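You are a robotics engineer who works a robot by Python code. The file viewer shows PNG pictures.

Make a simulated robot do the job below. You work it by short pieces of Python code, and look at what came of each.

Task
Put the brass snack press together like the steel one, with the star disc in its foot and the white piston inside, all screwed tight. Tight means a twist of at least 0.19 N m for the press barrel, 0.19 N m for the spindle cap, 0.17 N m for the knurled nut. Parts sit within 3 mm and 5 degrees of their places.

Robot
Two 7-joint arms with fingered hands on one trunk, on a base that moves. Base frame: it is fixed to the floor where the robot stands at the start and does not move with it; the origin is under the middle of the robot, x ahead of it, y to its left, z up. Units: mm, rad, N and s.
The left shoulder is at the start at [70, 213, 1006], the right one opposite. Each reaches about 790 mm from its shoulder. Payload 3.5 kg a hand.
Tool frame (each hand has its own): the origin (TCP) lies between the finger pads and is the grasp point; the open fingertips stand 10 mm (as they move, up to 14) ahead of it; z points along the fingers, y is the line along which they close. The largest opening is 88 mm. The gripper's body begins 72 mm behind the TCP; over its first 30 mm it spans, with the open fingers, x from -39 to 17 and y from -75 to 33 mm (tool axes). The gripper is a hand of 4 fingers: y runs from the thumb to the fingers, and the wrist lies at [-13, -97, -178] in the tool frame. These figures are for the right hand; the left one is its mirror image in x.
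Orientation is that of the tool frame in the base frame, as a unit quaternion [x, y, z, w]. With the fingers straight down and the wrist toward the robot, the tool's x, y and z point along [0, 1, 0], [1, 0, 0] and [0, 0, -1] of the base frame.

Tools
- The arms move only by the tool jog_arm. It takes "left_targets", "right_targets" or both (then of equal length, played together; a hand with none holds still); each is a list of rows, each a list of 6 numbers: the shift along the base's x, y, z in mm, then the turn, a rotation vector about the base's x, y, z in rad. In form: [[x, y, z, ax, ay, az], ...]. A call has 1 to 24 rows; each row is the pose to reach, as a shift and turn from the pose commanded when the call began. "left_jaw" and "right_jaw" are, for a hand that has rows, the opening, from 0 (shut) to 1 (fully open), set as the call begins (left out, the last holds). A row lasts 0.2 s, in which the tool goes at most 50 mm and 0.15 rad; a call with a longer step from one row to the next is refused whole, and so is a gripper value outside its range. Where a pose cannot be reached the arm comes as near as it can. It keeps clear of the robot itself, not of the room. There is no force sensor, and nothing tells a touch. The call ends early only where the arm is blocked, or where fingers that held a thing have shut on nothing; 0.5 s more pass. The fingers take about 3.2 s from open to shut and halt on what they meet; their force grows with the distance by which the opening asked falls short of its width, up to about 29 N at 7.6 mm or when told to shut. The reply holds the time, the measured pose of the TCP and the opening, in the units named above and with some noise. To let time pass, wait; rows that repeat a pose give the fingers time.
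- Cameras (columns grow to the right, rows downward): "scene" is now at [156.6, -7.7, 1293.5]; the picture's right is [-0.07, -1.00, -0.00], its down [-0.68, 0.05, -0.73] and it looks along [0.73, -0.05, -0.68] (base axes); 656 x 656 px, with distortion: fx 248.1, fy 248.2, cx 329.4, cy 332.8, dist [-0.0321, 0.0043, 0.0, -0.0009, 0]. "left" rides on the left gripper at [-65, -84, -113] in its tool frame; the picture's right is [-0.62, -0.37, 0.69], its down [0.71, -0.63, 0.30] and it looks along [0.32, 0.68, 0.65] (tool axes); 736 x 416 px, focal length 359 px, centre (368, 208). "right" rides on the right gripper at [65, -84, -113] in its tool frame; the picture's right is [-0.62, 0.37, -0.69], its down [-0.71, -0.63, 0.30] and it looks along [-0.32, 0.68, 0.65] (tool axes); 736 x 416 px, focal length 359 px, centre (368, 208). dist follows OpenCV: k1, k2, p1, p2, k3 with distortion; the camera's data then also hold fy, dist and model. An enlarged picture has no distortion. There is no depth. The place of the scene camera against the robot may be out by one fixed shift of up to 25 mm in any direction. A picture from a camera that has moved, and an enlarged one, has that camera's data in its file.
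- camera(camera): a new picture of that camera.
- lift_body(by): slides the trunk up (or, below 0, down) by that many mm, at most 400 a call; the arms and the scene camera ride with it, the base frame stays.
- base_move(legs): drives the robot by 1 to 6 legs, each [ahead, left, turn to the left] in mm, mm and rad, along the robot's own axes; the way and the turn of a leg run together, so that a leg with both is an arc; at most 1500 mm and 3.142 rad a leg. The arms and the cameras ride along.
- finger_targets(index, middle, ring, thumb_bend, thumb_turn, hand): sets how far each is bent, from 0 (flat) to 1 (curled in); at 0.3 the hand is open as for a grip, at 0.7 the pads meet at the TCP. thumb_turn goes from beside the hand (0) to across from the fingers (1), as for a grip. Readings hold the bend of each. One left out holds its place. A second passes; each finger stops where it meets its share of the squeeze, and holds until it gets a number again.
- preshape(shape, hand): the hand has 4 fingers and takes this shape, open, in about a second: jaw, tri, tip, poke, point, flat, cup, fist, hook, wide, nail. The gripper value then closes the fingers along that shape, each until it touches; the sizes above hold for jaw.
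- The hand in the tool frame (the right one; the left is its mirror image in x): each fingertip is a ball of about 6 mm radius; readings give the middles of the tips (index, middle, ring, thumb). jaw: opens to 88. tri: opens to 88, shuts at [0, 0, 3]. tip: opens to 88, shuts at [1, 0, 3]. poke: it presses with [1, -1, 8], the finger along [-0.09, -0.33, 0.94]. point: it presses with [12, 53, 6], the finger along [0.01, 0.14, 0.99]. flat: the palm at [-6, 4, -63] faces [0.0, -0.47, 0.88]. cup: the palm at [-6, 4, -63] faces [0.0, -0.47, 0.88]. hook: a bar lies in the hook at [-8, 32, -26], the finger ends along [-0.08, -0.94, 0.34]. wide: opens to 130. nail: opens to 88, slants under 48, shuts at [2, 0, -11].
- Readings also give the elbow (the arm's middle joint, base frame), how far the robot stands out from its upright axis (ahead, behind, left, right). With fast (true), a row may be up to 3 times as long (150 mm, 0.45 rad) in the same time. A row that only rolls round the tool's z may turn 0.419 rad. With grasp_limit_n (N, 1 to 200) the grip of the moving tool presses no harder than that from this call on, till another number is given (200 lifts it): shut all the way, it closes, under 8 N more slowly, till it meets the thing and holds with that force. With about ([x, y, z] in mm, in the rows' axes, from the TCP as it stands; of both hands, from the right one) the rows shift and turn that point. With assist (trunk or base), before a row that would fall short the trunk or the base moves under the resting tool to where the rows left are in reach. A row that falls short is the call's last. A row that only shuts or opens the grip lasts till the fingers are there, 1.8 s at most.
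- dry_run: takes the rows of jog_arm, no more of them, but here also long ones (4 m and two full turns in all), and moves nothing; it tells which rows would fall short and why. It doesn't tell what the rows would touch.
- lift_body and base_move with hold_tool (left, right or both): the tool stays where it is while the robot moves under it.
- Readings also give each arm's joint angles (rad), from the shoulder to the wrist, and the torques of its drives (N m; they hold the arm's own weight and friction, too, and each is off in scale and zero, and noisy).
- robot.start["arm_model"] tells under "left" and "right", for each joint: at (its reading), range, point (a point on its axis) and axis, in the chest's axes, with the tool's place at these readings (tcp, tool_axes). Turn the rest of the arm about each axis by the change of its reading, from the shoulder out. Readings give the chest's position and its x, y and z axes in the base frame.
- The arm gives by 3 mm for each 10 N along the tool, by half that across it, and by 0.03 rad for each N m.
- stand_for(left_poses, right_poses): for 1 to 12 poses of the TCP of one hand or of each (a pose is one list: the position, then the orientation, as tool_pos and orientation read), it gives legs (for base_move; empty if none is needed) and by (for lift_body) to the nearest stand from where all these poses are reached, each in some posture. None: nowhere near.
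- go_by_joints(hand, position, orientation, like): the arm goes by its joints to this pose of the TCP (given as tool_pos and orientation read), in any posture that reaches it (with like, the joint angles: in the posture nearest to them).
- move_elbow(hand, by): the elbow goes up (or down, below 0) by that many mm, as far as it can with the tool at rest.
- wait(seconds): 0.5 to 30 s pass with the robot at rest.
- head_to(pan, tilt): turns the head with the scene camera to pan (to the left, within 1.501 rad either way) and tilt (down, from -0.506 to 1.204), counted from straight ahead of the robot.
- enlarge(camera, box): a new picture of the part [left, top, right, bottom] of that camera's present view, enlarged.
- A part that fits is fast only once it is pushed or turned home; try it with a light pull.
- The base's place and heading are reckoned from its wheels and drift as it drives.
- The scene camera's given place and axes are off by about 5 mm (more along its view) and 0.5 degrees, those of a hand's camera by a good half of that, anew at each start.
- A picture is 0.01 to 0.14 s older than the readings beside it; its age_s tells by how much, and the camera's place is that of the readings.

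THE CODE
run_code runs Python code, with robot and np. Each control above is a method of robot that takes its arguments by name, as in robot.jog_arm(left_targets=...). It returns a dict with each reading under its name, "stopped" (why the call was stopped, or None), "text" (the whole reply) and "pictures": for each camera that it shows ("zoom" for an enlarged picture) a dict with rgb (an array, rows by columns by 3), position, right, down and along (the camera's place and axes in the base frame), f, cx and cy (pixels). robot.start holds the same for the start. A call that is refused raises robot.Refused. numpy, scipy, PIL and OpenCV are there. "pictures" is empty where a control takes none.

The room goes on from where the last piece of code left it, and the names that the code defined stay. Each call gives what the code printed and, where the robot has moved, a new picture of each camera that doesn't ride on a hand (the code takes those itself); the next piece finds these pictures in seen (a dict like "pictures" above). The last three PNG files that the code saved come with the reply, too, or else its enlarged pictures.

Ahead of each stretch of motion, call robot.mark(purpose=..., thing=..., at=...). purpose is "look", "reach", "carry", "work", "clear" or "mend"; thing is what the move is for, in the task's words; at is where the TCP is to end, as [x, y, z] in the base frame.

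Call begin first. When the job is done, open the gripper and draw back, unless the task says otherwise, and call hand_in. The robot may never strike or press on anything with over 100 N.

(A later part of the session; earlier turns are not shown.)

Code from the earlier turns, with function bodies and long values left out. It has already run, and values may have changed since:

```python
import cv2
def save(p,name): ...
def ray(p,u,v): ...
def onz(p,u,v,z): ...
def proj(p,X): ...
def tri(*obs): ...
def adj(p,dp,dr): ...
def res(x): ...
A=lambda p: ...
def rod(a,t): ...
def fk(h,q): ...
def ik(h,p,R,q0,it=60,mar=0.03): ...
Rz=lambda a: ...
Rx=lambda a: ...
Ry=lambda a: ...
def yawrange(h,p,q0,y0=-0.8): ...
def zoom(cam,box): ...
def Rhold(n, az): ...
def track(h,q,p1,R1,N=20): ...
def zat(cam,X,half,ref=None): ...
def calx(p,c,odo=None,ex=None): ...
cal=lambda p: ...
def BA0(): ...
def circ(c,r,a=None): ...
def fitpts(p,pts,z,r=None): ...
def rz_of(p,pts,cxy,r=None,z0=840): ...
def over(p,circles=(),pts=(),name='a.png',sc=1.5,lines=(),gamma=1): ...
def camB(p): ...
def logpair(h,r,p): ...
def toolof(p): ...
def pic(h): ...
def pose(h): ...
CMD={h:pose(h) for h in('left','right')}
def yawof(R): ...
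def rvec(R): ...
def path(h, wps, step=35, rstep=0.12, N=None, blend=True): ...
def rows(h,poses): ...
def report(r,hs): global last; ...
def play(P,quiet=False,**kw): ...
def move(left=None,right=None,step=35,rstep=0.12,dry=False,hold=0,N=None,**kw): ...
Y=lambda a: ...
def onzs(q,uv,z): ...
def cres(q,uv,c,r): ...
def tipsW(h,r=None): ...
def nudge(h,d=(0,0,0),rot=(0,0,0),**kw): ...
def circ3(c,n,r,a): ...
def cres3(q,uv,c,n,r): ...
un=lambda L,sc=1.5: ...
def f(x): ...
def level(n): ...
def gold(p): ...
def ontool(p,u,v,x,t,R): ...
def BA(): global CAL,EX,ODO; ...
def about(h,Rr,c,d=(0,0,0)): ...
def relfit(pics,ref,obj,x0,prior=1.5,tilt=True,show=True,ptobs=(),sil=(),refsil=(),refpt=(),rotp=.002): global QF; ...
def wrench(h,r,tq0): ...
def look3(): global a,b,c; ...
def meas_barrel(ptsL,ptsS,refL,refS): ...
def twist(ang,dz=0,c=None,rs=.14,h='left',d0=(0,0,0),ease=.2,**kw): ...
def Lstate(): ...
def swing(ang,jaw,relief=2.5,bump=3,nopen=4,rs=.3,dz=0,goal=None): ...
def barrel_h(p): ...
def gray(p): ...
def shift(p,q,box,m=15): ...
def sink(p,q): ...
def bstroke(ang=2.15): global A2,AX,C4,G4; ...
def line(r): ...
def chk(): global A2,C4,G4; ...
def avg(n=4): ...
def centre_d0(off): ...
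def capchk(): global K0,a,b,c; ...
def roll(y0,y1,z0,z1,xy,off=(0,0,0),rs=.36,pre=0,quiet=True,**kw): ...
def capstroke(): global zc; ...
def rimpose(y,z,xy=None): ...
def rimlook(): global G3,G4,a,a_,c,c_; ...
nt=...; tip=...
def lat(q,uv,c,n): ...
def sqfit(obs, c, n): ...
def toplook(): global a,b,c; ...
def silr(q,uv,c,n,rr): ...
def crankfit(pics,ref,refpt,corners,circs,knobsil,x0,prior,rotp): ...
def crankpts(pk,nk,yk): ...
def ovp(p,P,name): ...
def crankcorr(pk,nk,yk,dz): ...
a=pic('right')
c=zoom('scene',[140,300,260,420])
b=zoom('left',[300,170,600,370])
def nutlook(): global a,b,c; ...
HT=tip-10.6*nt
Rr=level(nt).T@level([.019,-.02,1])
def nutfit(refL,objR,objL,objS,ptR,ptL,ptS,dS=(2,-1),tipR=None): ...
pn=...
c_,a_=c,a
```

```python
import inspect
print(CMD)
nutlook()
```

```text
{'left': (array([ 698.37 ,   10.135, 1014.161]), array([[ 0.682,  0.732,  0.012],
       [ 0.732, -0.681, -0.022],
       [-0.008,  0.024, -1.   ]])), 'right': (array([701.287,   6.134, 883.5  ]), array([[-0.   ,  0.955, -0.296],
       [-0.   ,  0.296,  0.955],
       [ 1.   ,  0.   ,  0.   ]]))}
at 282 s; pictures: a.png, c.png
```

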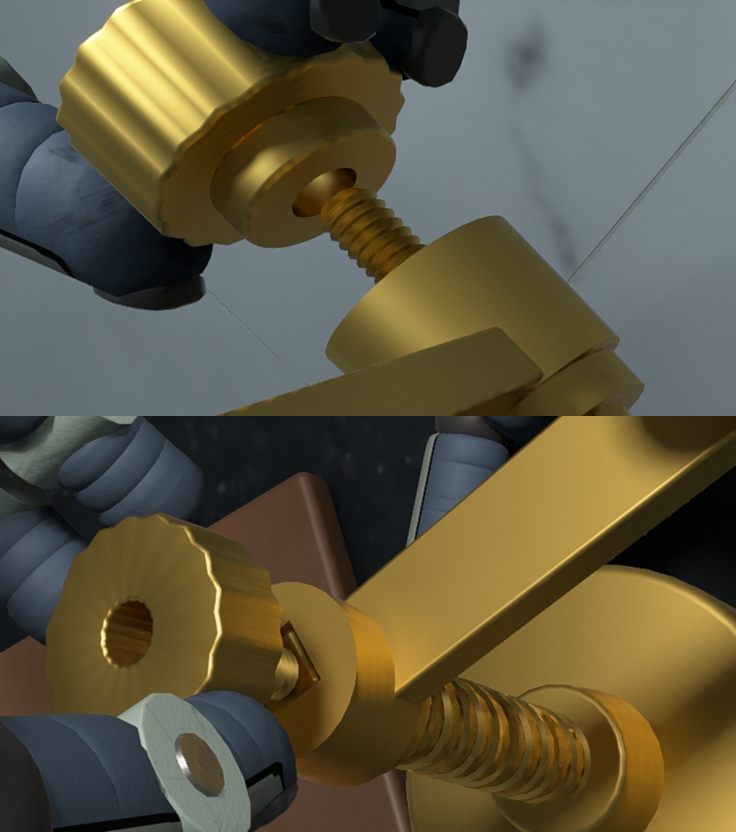

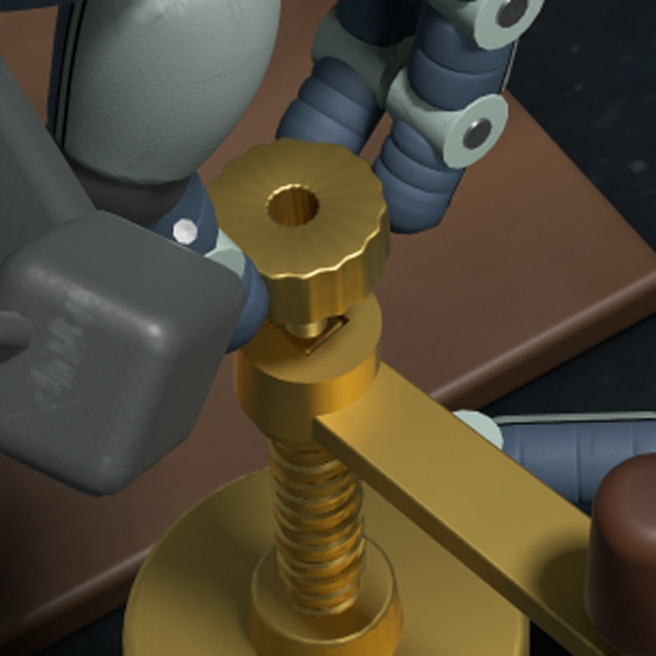

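```python
a0,b0,c0=a,b,c
p,R=CMD['left']
r=play({'left':[(p+[0.1,-0.5,-0.4],R),(p+[0.1,-0.5,-1.8],R),(p+[0.1,-0.5,-3.2],R),(p+[0.1,-0.5,-4.0],R)]})
line(r);nutlook()
print(shift(b0,b,(60,110,230,260),30))
```

```text
["left joints allow a turn about the tool's z of: [2.793, -1.571]"]
left t 283.5 pos [ 697.5    9.7 1011.9] err [-1.   0.   1.7] [ 0.001 -0.     0.002] yaw -0.748 w 18.2
   tips [[-8.3, 13.5, 3.3], [7.8, 12.9, 3.8], [21.0, -3.9, -55.4], [0.1, -16.4, 1.8]] bend [0.63, 0.64, 1.0, 0.6, 1.0]
   q [2.196, 0.492, 1.26, 1.96, 0.855, -0.035, -0.742] tq [12.54, -0.07, 5.59, -1.57, -0.44, 0.2, -0.14]
yaw -0.75 L tq [12.54, -0.07, 5.59, -1.57, -0.44, 0.2, -0.14] x [-8.3  7.8  0.1] w 18.2 | R [-23.   30.7   0.5] [  0.  -28.8   2.2] [-1.28, -0.24, -0.01]
[-0.02 -0.01  0.93]
at 284 s; pictures: scene, a.png, c.png
```

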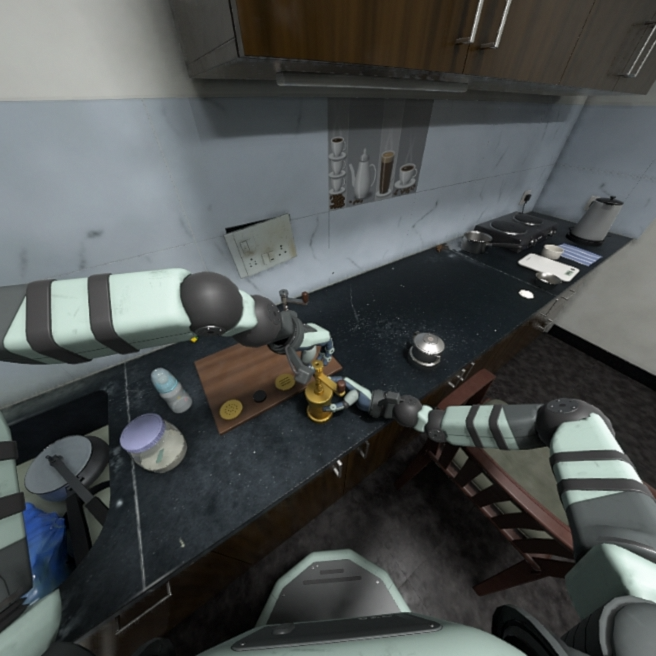

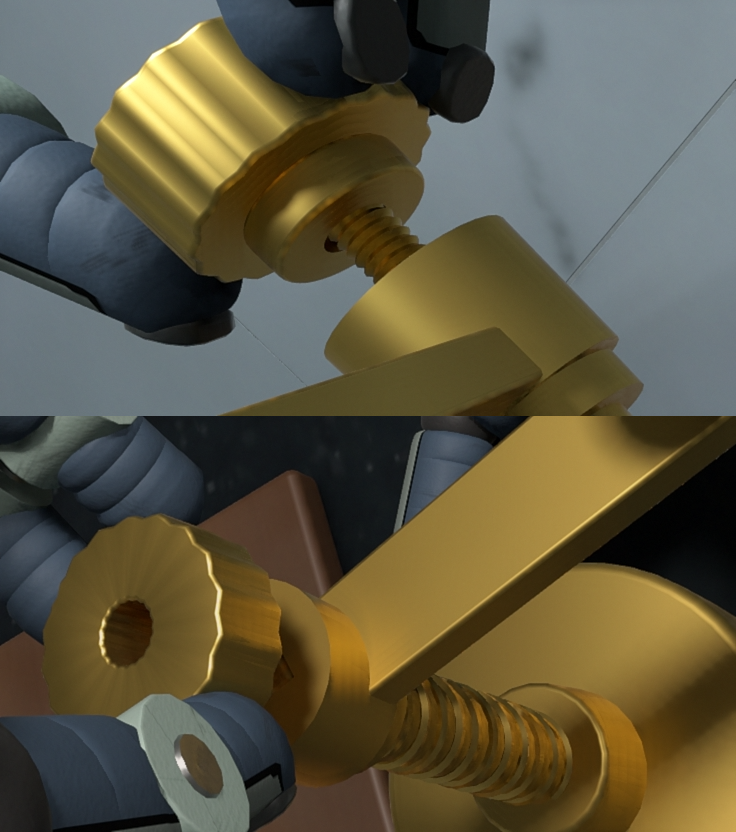

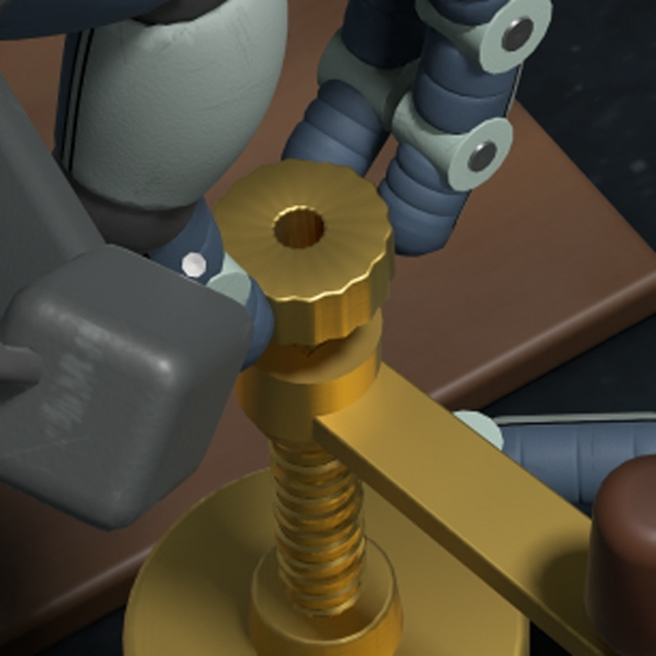

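```python
a1,b1,c1=a,b,c
p,R=CMD['left']
r=play({'left':[(p+[0,0,-1.5],R),(p+[0,0,-3.2],R)]})
line(r);nutlook()
print(shift(b0,b,(60,110,230,260),30), shift(a0,a1,(130,90,300,230),60),shift(a1,a,(160,120,300,260),60))
```

```text
["left joints allow a turn about the tool's z of: [2.793, -1.571]"]
left t 284.2 pos [ 698.7    9.3 1007.7] err [ 0.2 -0.3  0.7] [-0.001 -0.002  0.002] yaw -0.748 w 18.2
   tips [[-8.3, 13.5, 3.3], [7.8, 12.9, 3.8], [21.0, -3.9, -55.4], [0.1, -16.4, 1.8]] bend [0.63, 0.64, 1.0, 0.6, 1.0]
   q [2.19, 0.49, 1.255, 1.963, 0.852, -0.024, -0.744] tq [12.22, -1.02, 5.44, -1.38, -0.56, 0.0, -0.17]
yaw -0.75 L tq [12.22, -1.02, 5.44, -1.38, -0.56, 0.0, -0.17] x [-8.3  7.8  0.1] w 18.2 | R [-23.   30.7   0.5] [  0.  -28.8   2.2] [-1.3, -0.15, -0.02]
[-2.03 -1.11  0.93] [36.17 42.54  0.98] [42.15 34.25  0.99]
at 284 s; pictures: scene, a.png, c.png
```

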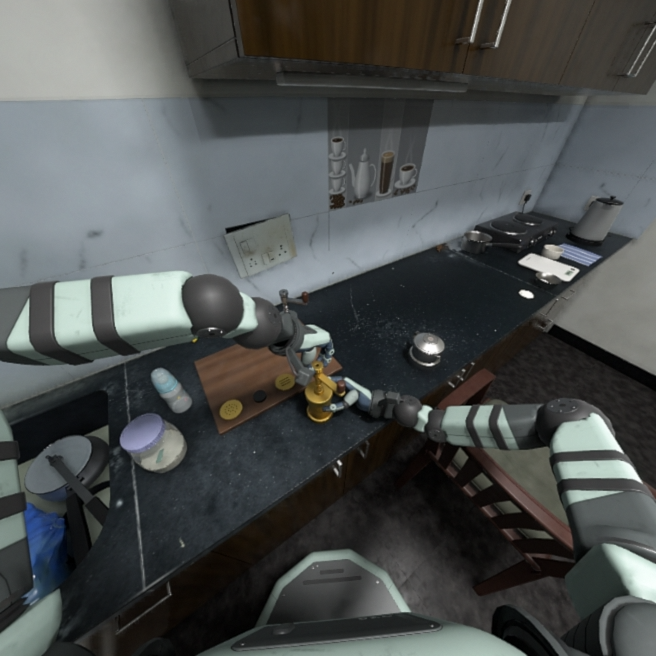

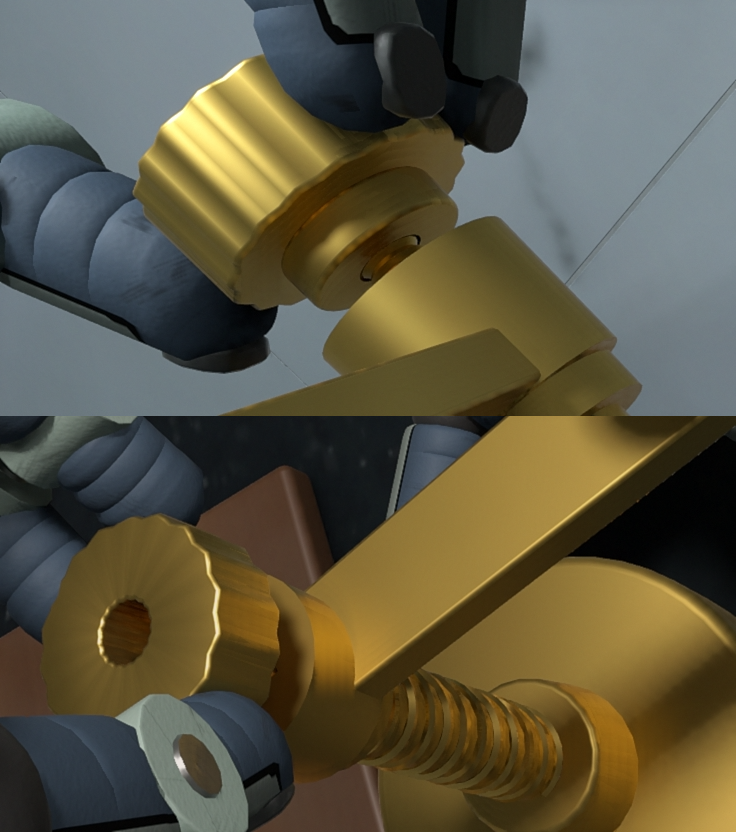

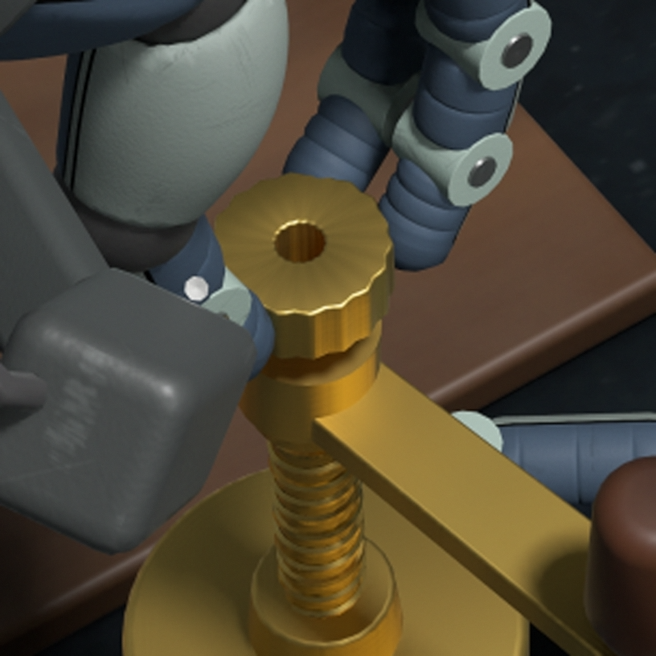

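```python
a2,b2,c2=a,b,c
p,R=CMD['left']
r=play({'left':[(p+[0,0,-1.3],R),(p+[0,0,-2.5],R)]})
line(r);nutlook()
print(shift(b0,b,(60,110,230,260),30), shift(a2,a,(200,150,340,290),60),shift(a2,a,(480,200,650,400),10))
move(left=[(CMD['left'][0],Rz(-t)@CMD['left'][1]) for t in (0.9,1.8,2.7)],dry=True)
```

```text
["left joints allow a turn about the tool's z of: [2.793, -1.571]"]
left t 284.9 pos [ 698.4    9.  1006.2] err [-0.1 -0.6  1.7] [-0.001 -0.002  0.002] yaw -0.748 w 18.2
   tips [[-8.3, 13.5, 3.3], [7.8, 12.9, 3.8], [21.0, -3.9, -55.4], [0.1, -16.4, 1.8]] bend [0.63, 0.64, 1.0, 0.6, 1.0]
   q [2.187, 0.49, 1.253, 1.962, 0.848, -0.023, -0.745] tq [11.66, -0.51, 4.57, -0.56, -0.21, -0.11, -0.19]
yaw -0.75 L tq [11.66, -0.51, 4.57, -0.56, -0.21, -0.11, -0.19] x [-8.3  7.8  0.1] w 18.2 | R [-23.   30.7   0.5] [  0.  -28.8   2.2] [-1.39, -0.29, 0.0]
[-5.02 -0.93  0.93] [ 2.73 -1.38  1.  ] [ 1.77 -1.04  0.99]
26 every row is in reach
left fingertips at the last pose, as now bent (base frame): [[688.0, 22.0, 1003.0], [684.0, 7.0, 1003.0], [697.0, -12.0, 1060.0], [714.0, 6.0, 1003.0]]
at 285 s; pictures: scene, a.png, c.png
```

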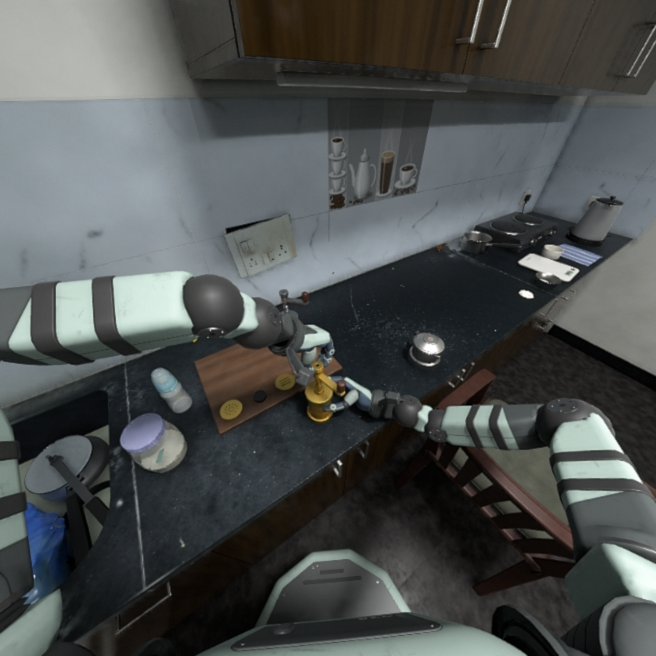

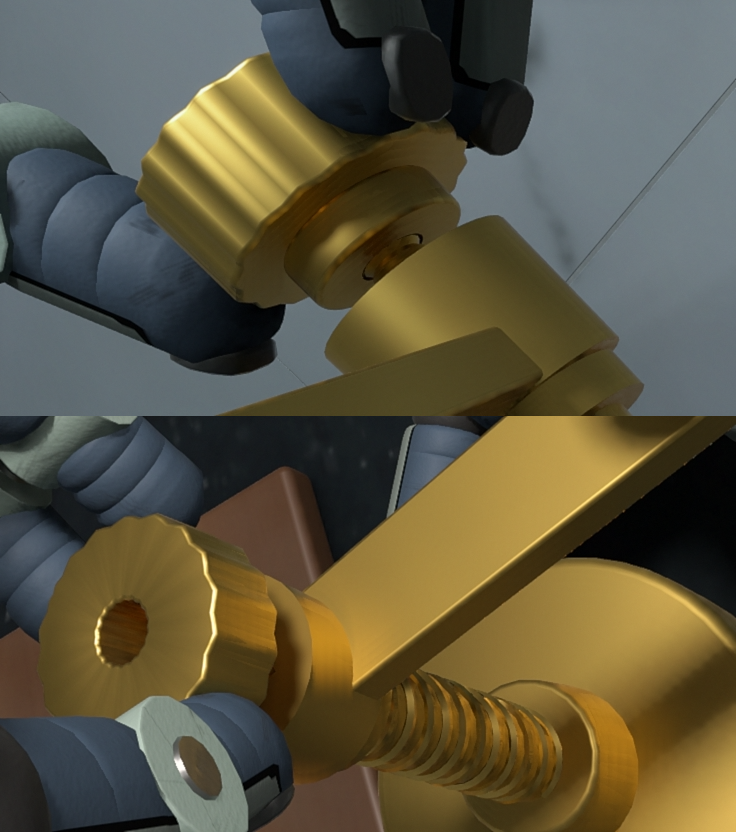

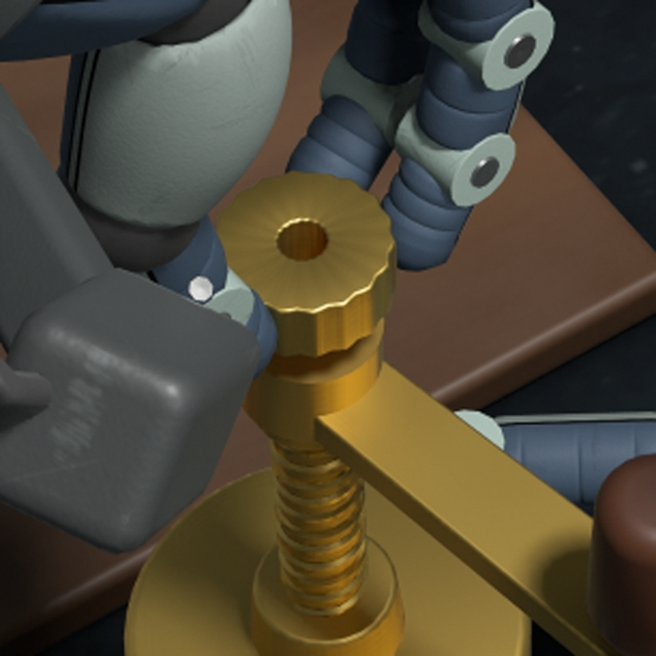

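```python
a3,b3,c3=a,b,c
p,R=CMD['left']
robot.mark(purpose='work',thing='knurled nut',at=[float(p[0]),float(p[1]),1002.0])
cN=p+R@np.array([0.3,0,5.0])
print(cN)
r=twist(-2.7,-0.4,cN,rs=.145,ease=.15)
line(r);nutlook()
print(shift(b3,b,(60,110,230,260),30), shift(a3,a,(290,170,430,290),30),shift(a3,a,(480,200,650,400),30))
```

```text
[698.734   9.744 999.46 ]
["left joints allow a turn about the tool's z of: [0.349, -4.189]"]
left t 289.7 pos [ 697.3   12.2 1006.7] err [-1.6  2.2  2.7] [ 0.005  0.007 -0.003] yaw 2.83 w 16.8
   tips [[-7.7, 14.2, 4.3], [7.0, 13.0, 2.5], [21.0, -3.9, -55.4], [0.1, -16.4, 1.8]] bend [0.62, 0.64, 1.0, 0.6, 1.0]
   q [2.117, -0.281, 0.419, 0.852, -0.26, -1.934, -2.646] tq [15.24, 2.88, 0.49, -3.62, 0.08, 0.23, -0.25]
yaw 2.83 L tq [15.24, 2.88, 0.49, -3.62, 0.08, 0.23, -0.25] x [-7.7  7.   0.1] w 16.8 | R [-23.   30.7   0.5] [  0.  -28.8   2.2] [-1.19, -0.31, -0.06]
[-3.86 -3.21  0.35] [9.71 4.76 0.88] [4.39 1.1  0.98]
at 290 s; pictures: scene, a.png, c.png
```

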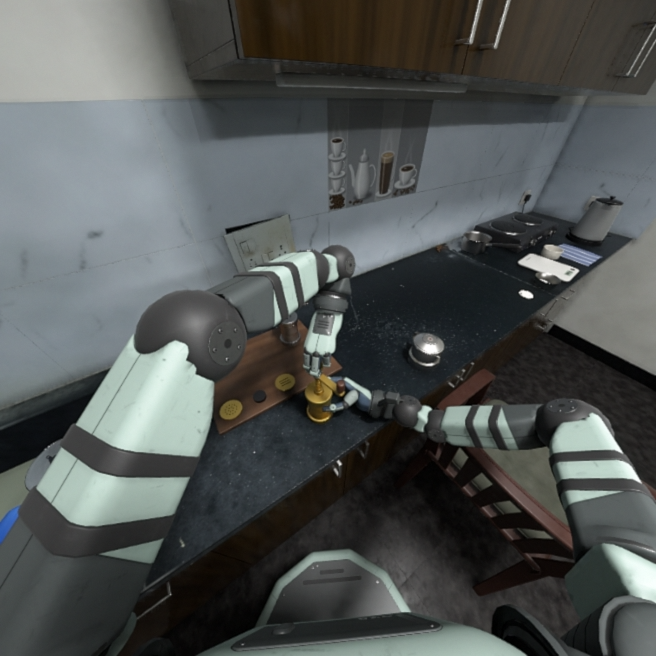

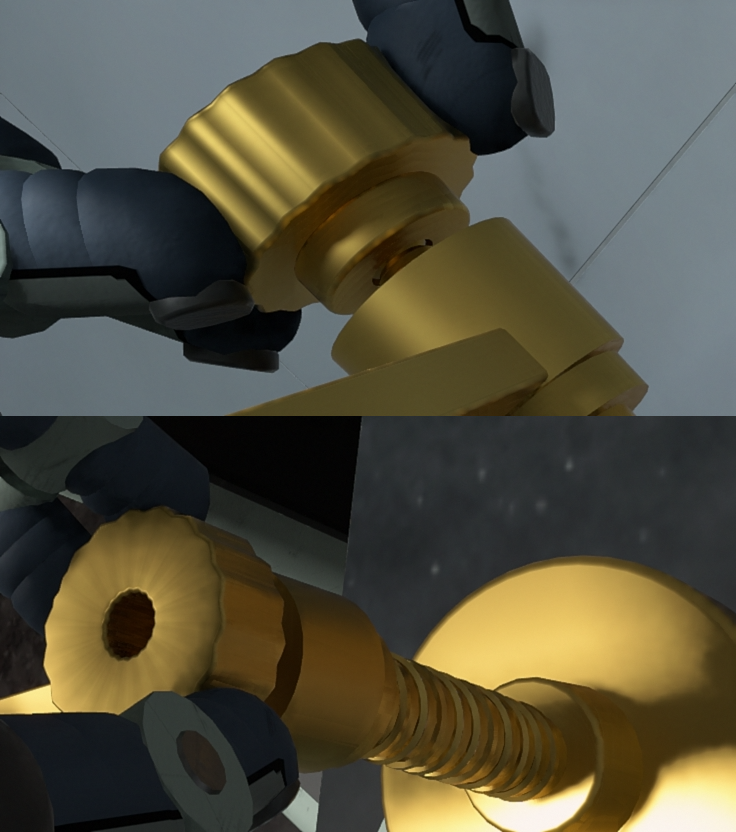

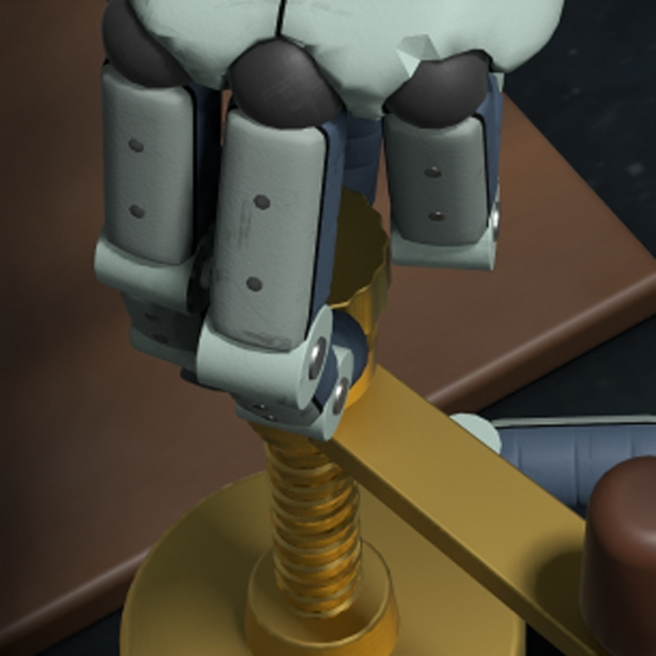

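```python
a4,b4,c4=a,b,c
print(robot.dry_run(left_targets=rows('left',[(np.array([698.8,9.6,1005.0]),Y(y)) for y in np.linspace(-3.4,-0.08,12)]))['text'])
XY=np.array([698.9,9.4])
nudge('left',left_jaw=0.37,quiet=True)
r=roll(-3.45,-0.1,1005.2,1005.2,XY,pre=1,quiet=False)
nutlook()
print(shift(a3,a,(290,170,430,290),30),shift(a3,a,(480,200,650,400),30))
```

```text
left hand would fall short: row 12 (row 12: the arm would meet the robot's body; short by 0.0 mm and 2.478 rad; another posture of the arm reaches the last pose; with assist the robot looks for a place from which the rows are in reach)
left fingertips at the last pose, as now bent (base frame): [[712.0, 1.0, 1002.0], [713.0, 16.0, 1003.0], [697.0, 32.0, 1061.0], [683.0, 12.0, 1004.0]]
["left joints allow a turn about the tool's z of: [3.491, -0.873]"]
left t 294.1 pos [ 699.7    9.8 1005.2] err [0.8 0.4 0. ] [ 0.002 -0.004  0.006] yaw -0.094 w 34.7
   tips [[-6.4, 22.2, 3.0], [6.1, 22.6, 2.1], [20.5, -5.9, -46.9], [0.0, -22.2, 2.3]] bend [0.55, 0.55, 0.95, 0.53, 1.0]
   q [2.412, 0.155, 1.086, 1.955, 1.026, -0.002, 0.108] tq [12.37, 2.14, 3.55, -2.82, 0.4, 0.33, -0.16]
[1.17 5.43 0.88] [-2.    2.65  0.99]
at 294 s; pictures: scene, a.png, c.png
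```

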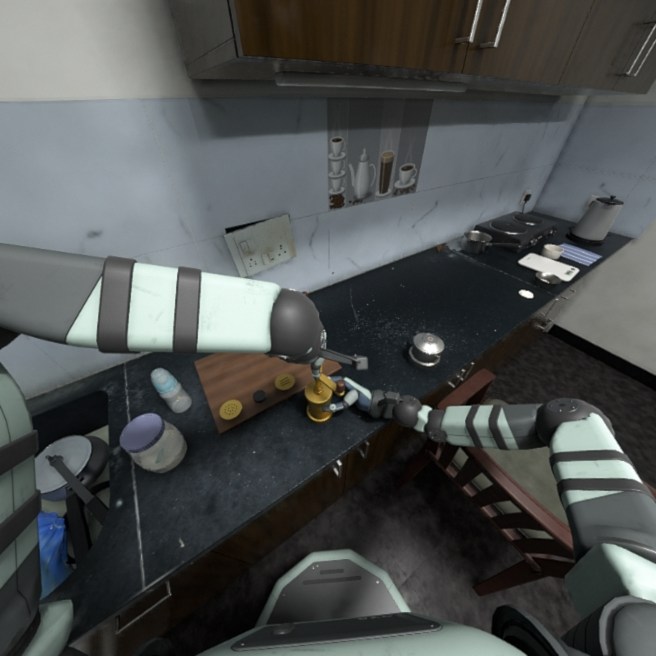

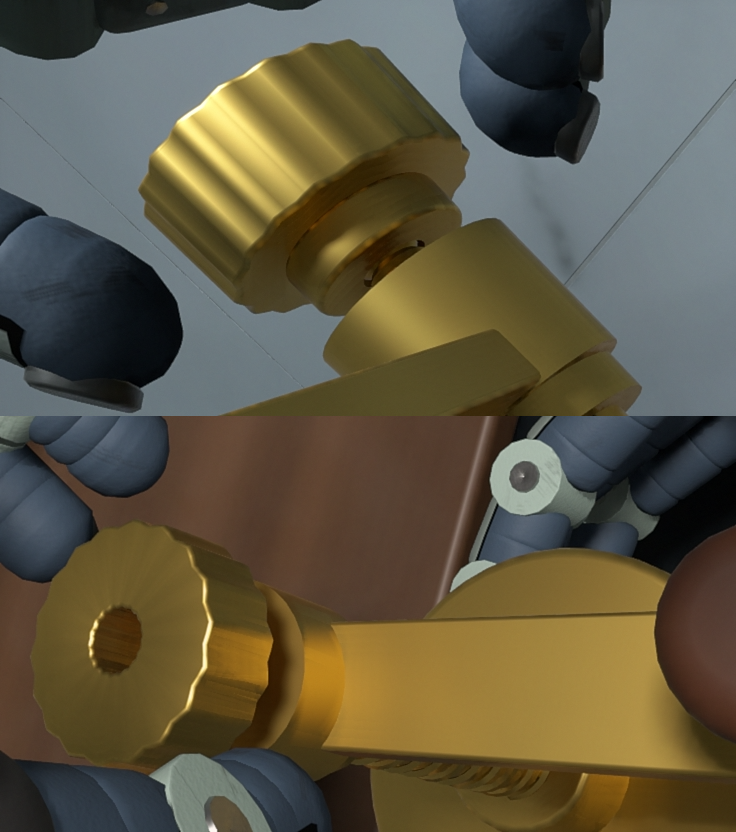

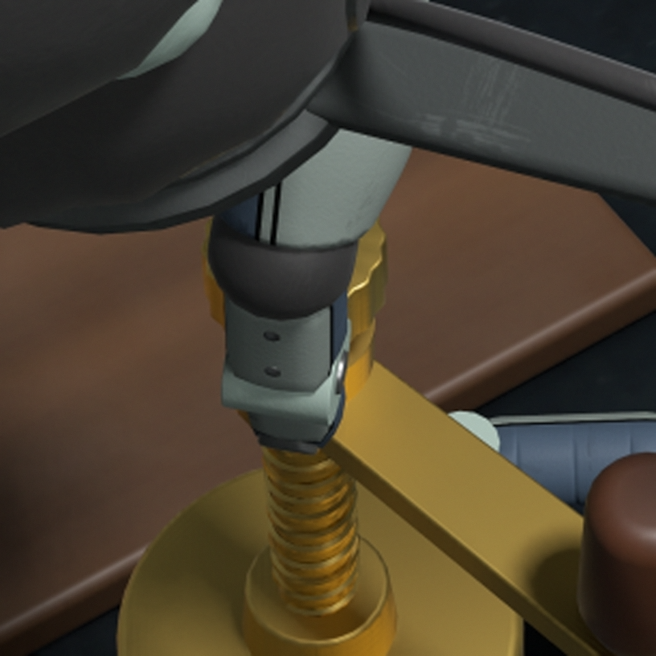

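```python
a5,b5,c5=a,b,c
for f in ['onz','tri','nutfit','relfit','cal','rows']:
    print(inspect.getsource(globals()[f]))
print(onz(b2,(124,632-416),1007.7),onz(b3,(121,632-416),1007.7),onz(b4,(130,625-416),1007.3),onz(b5,(116,640-416),1007.3))
```

```text
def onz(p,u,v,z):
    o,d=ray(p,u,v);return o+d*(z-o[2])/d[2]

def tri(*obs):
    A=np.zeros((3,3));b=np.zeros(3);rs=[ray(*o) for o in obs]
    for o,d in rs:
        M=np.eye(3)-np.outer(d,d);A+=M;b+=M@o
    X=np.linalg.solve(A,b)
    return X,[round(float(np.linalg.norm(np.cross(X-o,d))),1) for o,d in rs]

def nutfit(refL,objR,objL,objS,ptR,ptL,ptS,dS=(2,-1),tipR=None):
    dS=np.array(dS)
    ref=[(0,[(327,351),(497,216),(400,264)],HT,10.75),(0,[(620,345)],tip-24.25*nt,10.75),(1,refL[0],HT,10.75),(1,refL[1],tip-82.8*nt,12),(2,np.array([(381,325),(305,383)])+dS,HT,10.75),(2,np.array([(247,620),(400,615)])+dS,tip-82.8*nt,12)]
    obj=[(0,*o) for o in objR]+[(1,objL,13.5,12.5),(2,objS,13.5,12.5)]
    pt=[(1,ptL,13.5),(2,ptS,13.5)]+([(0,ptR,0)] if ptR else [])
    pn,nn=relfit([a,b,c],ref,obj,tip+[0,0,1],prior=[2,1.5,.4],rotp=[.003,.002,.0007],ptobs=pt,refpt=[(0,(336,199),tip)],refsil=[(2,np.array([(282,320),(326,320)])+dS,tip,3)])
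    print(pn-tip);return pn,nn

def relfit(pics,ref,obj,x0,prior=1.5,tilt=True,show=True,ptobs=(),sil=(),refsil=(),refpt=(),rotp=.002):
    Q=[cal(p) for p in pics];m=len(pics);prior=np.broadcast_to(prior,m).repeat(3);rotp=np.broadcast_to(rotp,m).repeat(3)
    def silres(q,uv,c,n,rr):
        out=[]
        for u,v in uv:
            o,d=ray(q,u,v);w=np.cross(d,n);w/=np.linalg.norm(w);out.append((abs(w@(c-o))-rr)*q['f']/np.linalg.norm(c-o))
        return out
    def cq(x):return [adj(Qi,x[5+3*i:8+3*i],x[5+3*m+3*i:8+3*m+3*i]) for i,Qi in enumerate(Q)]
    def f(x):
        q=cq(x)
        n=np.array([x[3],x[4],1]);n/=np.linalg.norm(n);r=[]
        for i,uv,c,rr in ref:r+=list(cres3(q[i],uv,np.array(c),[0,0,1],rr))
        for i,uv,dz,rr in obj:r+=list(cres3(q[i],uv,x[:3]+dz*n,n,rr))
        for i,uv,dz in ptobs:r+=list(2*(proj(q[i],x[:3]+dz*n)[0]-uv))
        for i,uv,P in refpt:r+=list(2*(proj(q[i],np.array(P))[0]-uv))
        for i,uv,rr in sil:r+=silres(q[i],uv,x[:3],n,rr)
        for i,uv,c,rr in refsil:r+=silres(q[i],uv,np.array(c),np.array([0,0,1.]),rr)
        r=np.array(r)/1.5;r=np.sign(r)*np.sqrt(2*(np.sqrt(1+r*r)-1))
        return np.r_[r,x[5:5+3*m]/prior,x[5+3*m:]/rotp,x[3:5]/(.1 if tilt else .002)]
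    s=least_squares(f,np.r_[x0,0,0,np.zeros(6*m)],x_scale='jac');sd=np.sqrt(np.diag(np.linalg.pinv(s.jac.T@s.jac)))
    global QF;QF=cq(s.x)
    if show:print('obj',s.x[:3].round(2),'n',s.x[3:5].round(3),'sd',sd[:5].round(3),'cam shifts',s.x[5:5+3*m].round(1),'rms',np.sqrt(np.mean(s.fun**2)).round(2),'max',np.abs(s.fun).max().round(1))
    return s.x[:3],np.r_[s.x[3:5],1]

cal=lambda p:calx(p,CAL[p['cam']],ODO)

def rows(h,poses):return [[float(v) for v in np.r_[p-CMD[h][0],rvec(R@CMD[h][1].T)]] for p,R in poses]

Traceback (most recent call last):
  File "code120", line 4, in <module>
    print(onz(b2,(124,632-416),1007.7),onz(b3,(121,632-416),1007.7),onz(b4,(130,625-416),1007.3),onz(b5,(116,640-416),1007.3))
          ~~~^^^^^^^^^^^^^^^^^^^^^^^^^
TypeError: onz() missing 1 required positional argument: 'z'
at 294 s; pictures: none, as the robot has not moved
```

```python
print(onz(cal(b2),124,632-416,1007.7),onz(cal(b3),121,632-416,1007.7),onz(cal(b4),130,625-416,1007.3),onz(cal(b5),116,640-416,1007.3))
save(cv2.resize(a5['rgb'][100:380,240:560],None,fx=3,fy=3,interpolation=cv2.INTER_CUBIC),'a.png')
save(cv2.resize(a3['rgb'][100:380,240:560],None,fx=3,fy=3,interpolation=cv2.INTER_CUBIC),'b.png')
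print(proj(cal(a5),np.array([tip,tip-nt*5,tip-nt*10.5])))
```

```text
[ 700.616    9.71  1007.7  ] [ 699.22    9.61 1007.7 ] [ 696.486   12.178 1007.3  ] [ 699.422   11.496 1007.3  ]
[[323.263 187.346]
 [367.642 232.929]
 [415.171 281.746]]
at 294 s; pictures: a.png, b.png
```

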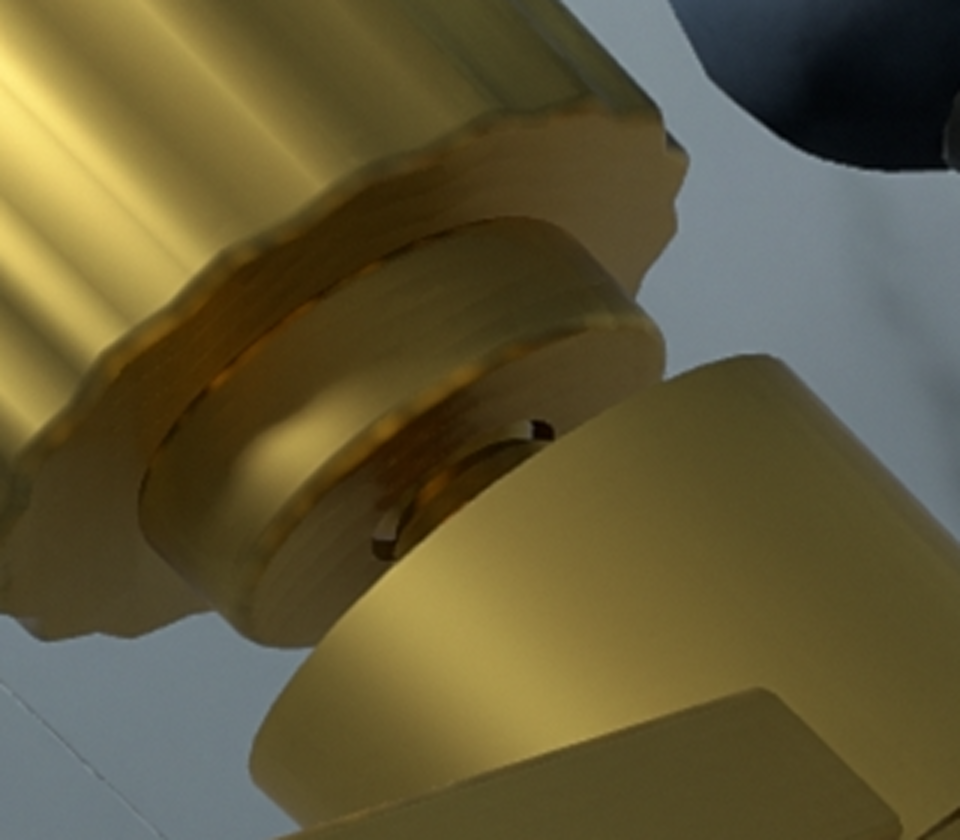

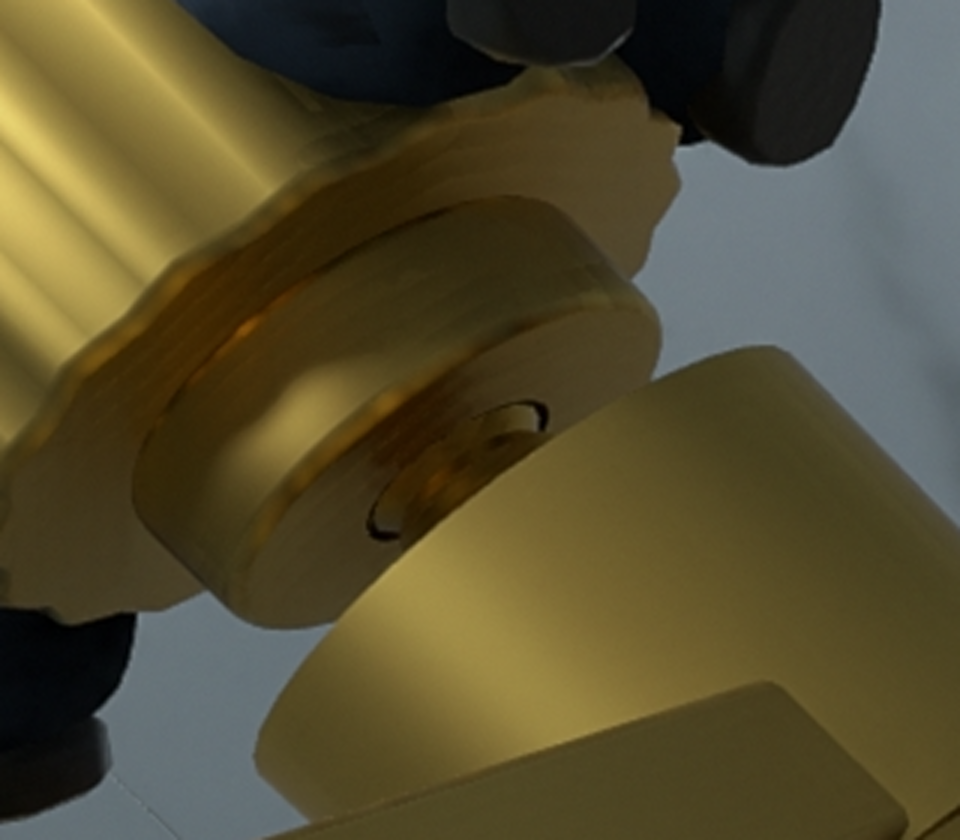

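```python
XY=np.array([699.0,10.2])
def gap(p):
    s1=shift(a5,p,(300,175,400,255),45);s2=shift(a5,p,(480,200,650,400),14)
    d=(s1-s2)[:2];return round(2.2-d@np.array([.697,.717])/12.7,2),s1,s2
r=move(left=[(np.r_[XY,1004.8],Y(-0.1))],left_jaw=0,grasp_limit_n=10,hold=4)
line(r);nutlook();b6=b
r=roll(-0.1,-3.5,1004.6,1003.8,XY,rs=.25,quiet=False);line(r)
nutlook();print(gap(a))
```

```text
["left joints allow a turn about the tool's z of: [3.491, -0.873]"]
left t 296.4 pos [ 699.9    8.9 1005.4] err [ 0.9 -1.3  0.6] [ 0.001 -0.003  0.002] yaw -0.098 w 18.9
   tips [[-6.7, 14.2, 3.0], [8.6, 13.8, 3.3], [21.1, -5.8, -52.4], [0.2, -17.1, 1.4]] bend [0.63, 0.63, 1.0, 0.6, 1.0]
   q [2.412, 0.157, 1.086, 1.958, 1.025, 0.0, 0.106] tq [11.88, 2.41, 3.75, -2.59, 0.44, 0.33, -0.18]
yaw -0.1 L tq [11.88, 2.41, 3.75, -2.59, 0.44, 0.33, -0.18] x [-6.7  8.6  0.2] w 18.9 | R [-23.   30.7   0.5] [  0.  -28.8   2.2] [-1.31, -0.35, 0.01]
["left joints allow a turn about the tool's z of: [0.175, -4.189]"]
left t 300.1 pos [ 698.4    9.8 1004.7] err [-0.6 -0.4  0.9] [0.001 0.003 0.001] yaw 2.785 w 18.1
   tips [[-6.7, 14.2, 3.0], [8.7, 12.8, 3.5], [20.8, -3.7, -56.0], [0.0, -16.0, 2.3]] bend [0.63, 0.64, 1.0, 0.6, 1.0]
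   q [2.133, -0.276, 0.412, 0.881, -0.34, -1.908, -2.623] tq [15.21, 3.04, 1.17, -4.42, 0.18, -0.01, -0.15]
yaw 2.78 L tq [15.21, 3.04, 1.17, -4.42, 0.18, -0.01, -0.15] x [-6.7  8.7  0. ] w 18.1 | R [-23.   30.7   0.5] [  0.9 -28.8   2.1] [-1.32, -0.61, -0.02]
(np.float64(1.69), array([7.26, 1.21, 0.95]), array([ 3.79, -4.38,  0.99]))
at 300 s; pictures: scene, a.png, c.png
```

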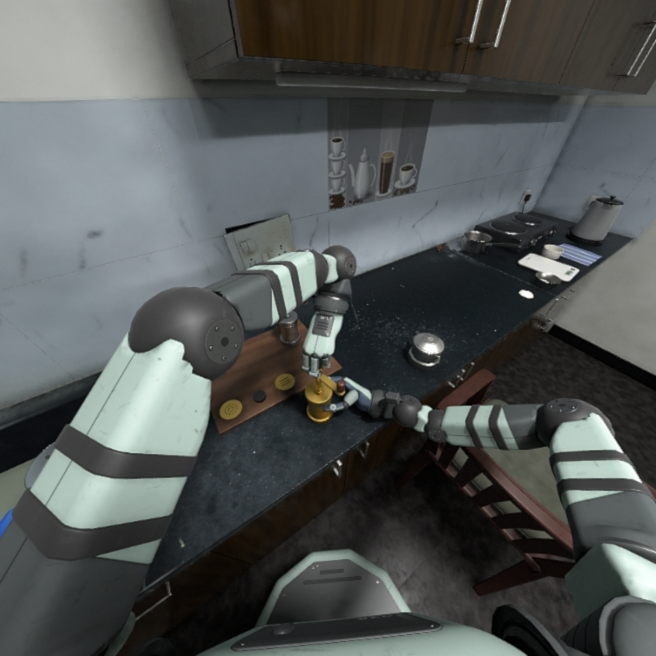

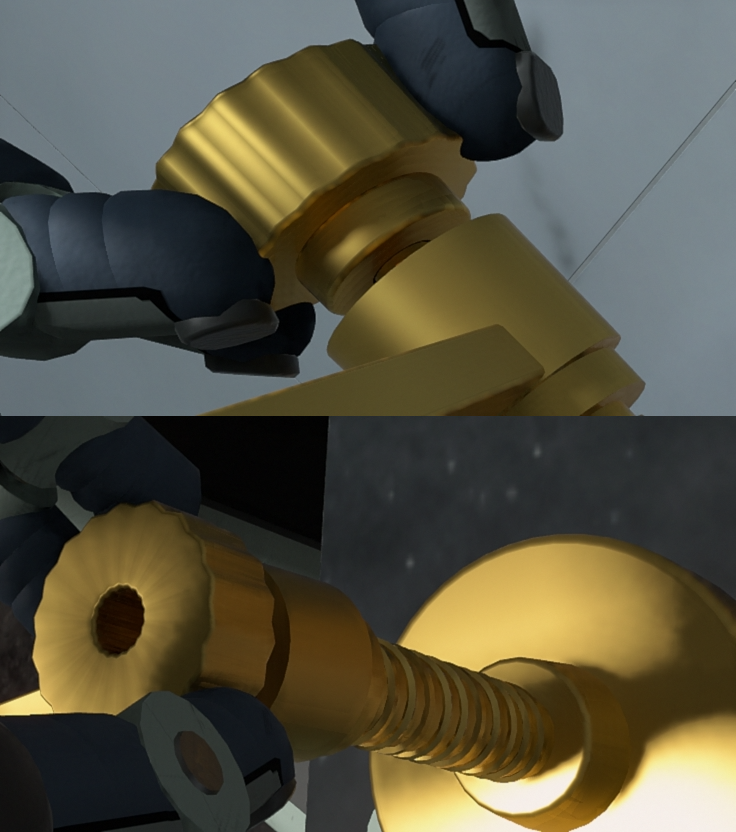

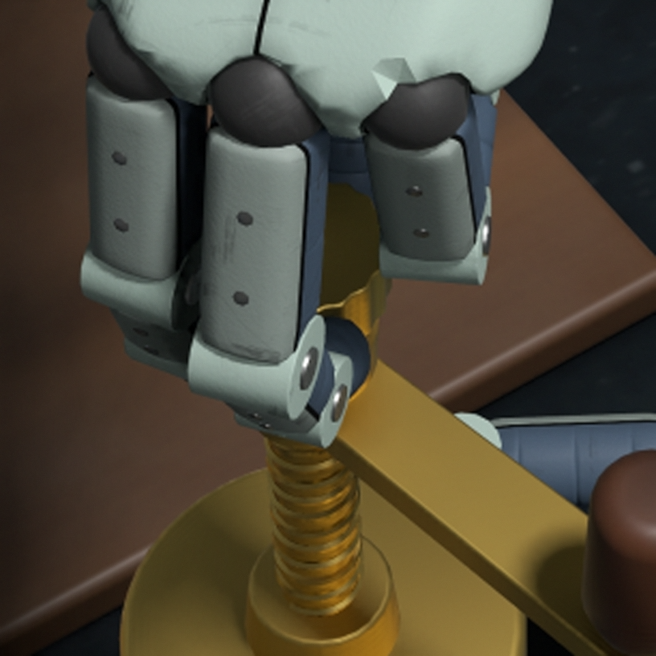

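```python
def stroke(z,y1=-3.5,lim=10,y0=-0.1):
    ycur=yawof(CMD['left'][1]);ycur=ycur-2*np.pi if ycur>1 else ycur
    nudge('left',left_jaw=0.37,quiet=True)
    roll(ycur,y0,CMD['left'][0][2],z,XY)
    r=nudge('left',left_jaw=0,grasp_limit_n=lim,quiet=True);line(r)
    r=roll(y0,y1,z,z-0.7*(y0-y1)/3.4,XY,rs=.25,quiet=False);line(r)
    nutlook();g=gap(a);print(g);return g[0]
g=stroke(1004.2)
if g>0.9: g=stroke(1003.7)
```

```text
yaw -0.1 L tq [11.24, 2.08, 3.39, -2.41, 0.52, 0.16, -0.2] x [-8.2  6.1  0.1] w 18.6 | R [-23.   30.7   0.5] [ -0.2 -29.1   2.5] [-1.35, -0.2, -0.02]
["left joints allow a turn about the tool's z of: [0.175, -4.363]"]
left t 310.3 pos [ 697.9   11.2 1006.5] err [-1.1  1.   3. ] [-0.001  0.007  0.001] yaw 2.785 w 18.9
   tips [[-7.6, 14.4, 2.5], [8.5, 13.3, 2.4], [20.6, -2.8, -55.0], [1.0, -17.8, 1.9]] bend [0.63, 0.64, 1.0, 0.6, 1.0]
   q [2.135, -0.272, 0.412, 0.89, -0.349, -1.901, -2.615] tq [16.57, 3.86, 0.99, -4.08, 0.28, -0.25, -0.12]
yaw 2.78 L tq [16.57, 3.86, 0.99, -4.08, 0.28, -0.25, -0.12] x [-7.6  8.5  1. ] w 18.9 | R [-23.   30.7   0.5] [ -0.2 -29.1   2.5] [-1.31, -0.46, -0.04]
(np.float64(1.12), array([14.65,  4.78,  0.91]), array([ 1.15, -1.23,  0.99]))
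yaw -0.1 L tq [11.98, 2.37, 3.51, -2.54, 0.48, 0.22, -0.19] x [-8.1  8.2 -0.3] w 17.1 | R [-23.   30.7   0.5] [ -0.2 -29.1   2.5] [-1.38, -0.29, 0.0]
["left joints allow a turn about the tool's z of: [0.175, -4.363]"]
left t 319.7 pos [ 698.7   12.  1004.2] err [-0.3  1.8  1.2] [0.006 0.004 0.   ] yaw 2.784 w 16.9
   tips [[-8.1, 13.0, 3.8], [7.2, 14.1, 2.9], [20.7, -4.1, -55.2], [-0.3, -15.9, 1.9]] bend [0.63, 0.63, 1.0, 0.6, 1.0]
   q [2.14, -0.279, 0.403, 0.89, -0.33, -1.902, -2.635] tq [15.93, 3.34, 1.34, -4.79, 0.01, -0.18, -0.24]
yaw 2.78 L tq [15.93, 3.34, 1.34, -4.79, 0.01, -0.18, -0.24] x [-8.1  7.2 -0.3] w 16.9 | R [-23.   30.7   0.5] [ -0.2 -29.1   2.5] [-1.31, -0.56, 0.01]
(np.float64(0.58), array([15.36, 16.27,  0.87]), array([2.34, 0.15, 0.99]))
at 320 s; pictures: scene, a.png, c.png
```

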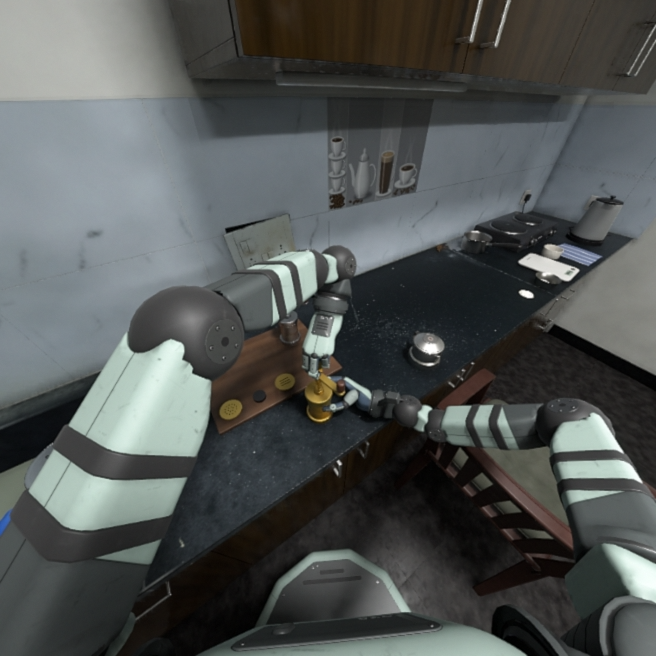

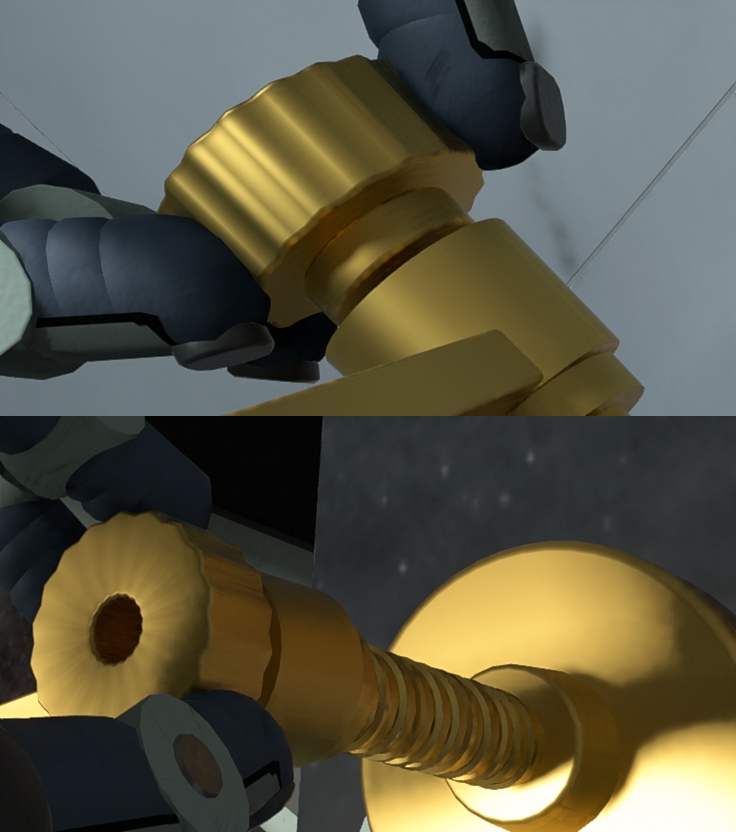

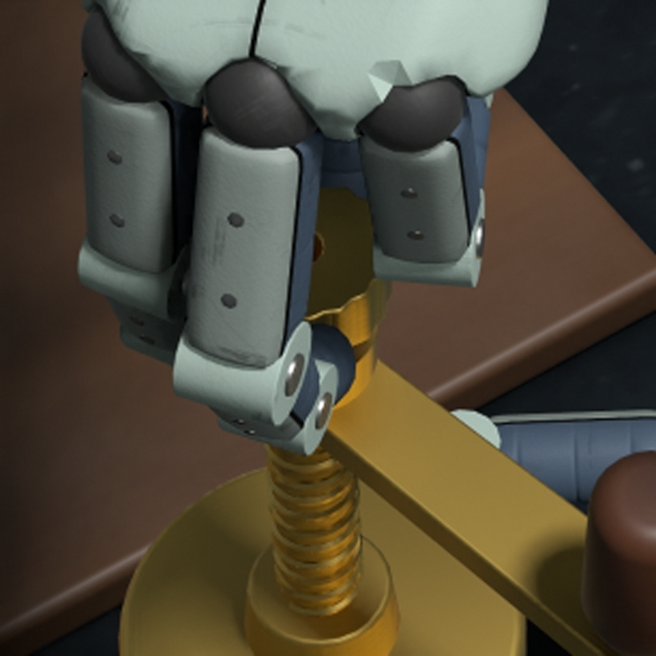

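```python
g=stroke(1003.2,y1=-2.75,lim=20,y0=-0.08)
a7,b7,c7=a,b,c
```

```text
yaw -0.08 L tq [12.13, 2.84, 3.41, -3.46, 0.72, 0.75, -0.18] x [-9.2  9.1  1.7] w 12.6 | R [-23.6  31.2   0.4] [ -0.7 -28.5   2.9] [-1.18, -0.29, -0.01]
["left joints allow a turn about the tool's z of: [0.873, -3.491]"]
left t 328.5 pos [ 699.2   11.7 1003.5] err [0.2 1.5 0.8] [ 0.001  0.007 -0.002] yaw -2.752 w 11.7
   tips [[-9.2, 13.5, 3.5], [8.2, 11.9, 2.5], [21.1, -4.4, -54.9], [-0.4, -13.4, 2.7]] bend [0.63, 0.64, 1.0, 0.64, 1.0]
   q [2.162, -0.028, 0.628, 1.094, -0.017, -1.599, -2.217] tq [15.18, 1.18, 2.79, -2.94, -0.17, -0.49, -0.2]
yaw -2.75 L tq [15.18, 1.18, 2.79, -2.94, -0.17, -0.49, -0.2] x [-9.2  8.2 -0.4] w 11.7 | R [-23.6  31.2   0.4] [ -0.7 -28.5   2.9] [-1.16, -0.1, 0.03]
(np.float64(0.86), array([45.  ,  0.95,  0.52]), array([ 7.09, 14.  ,  0.72]))
at 328 s; pictures: scene, a.png, c.png
```

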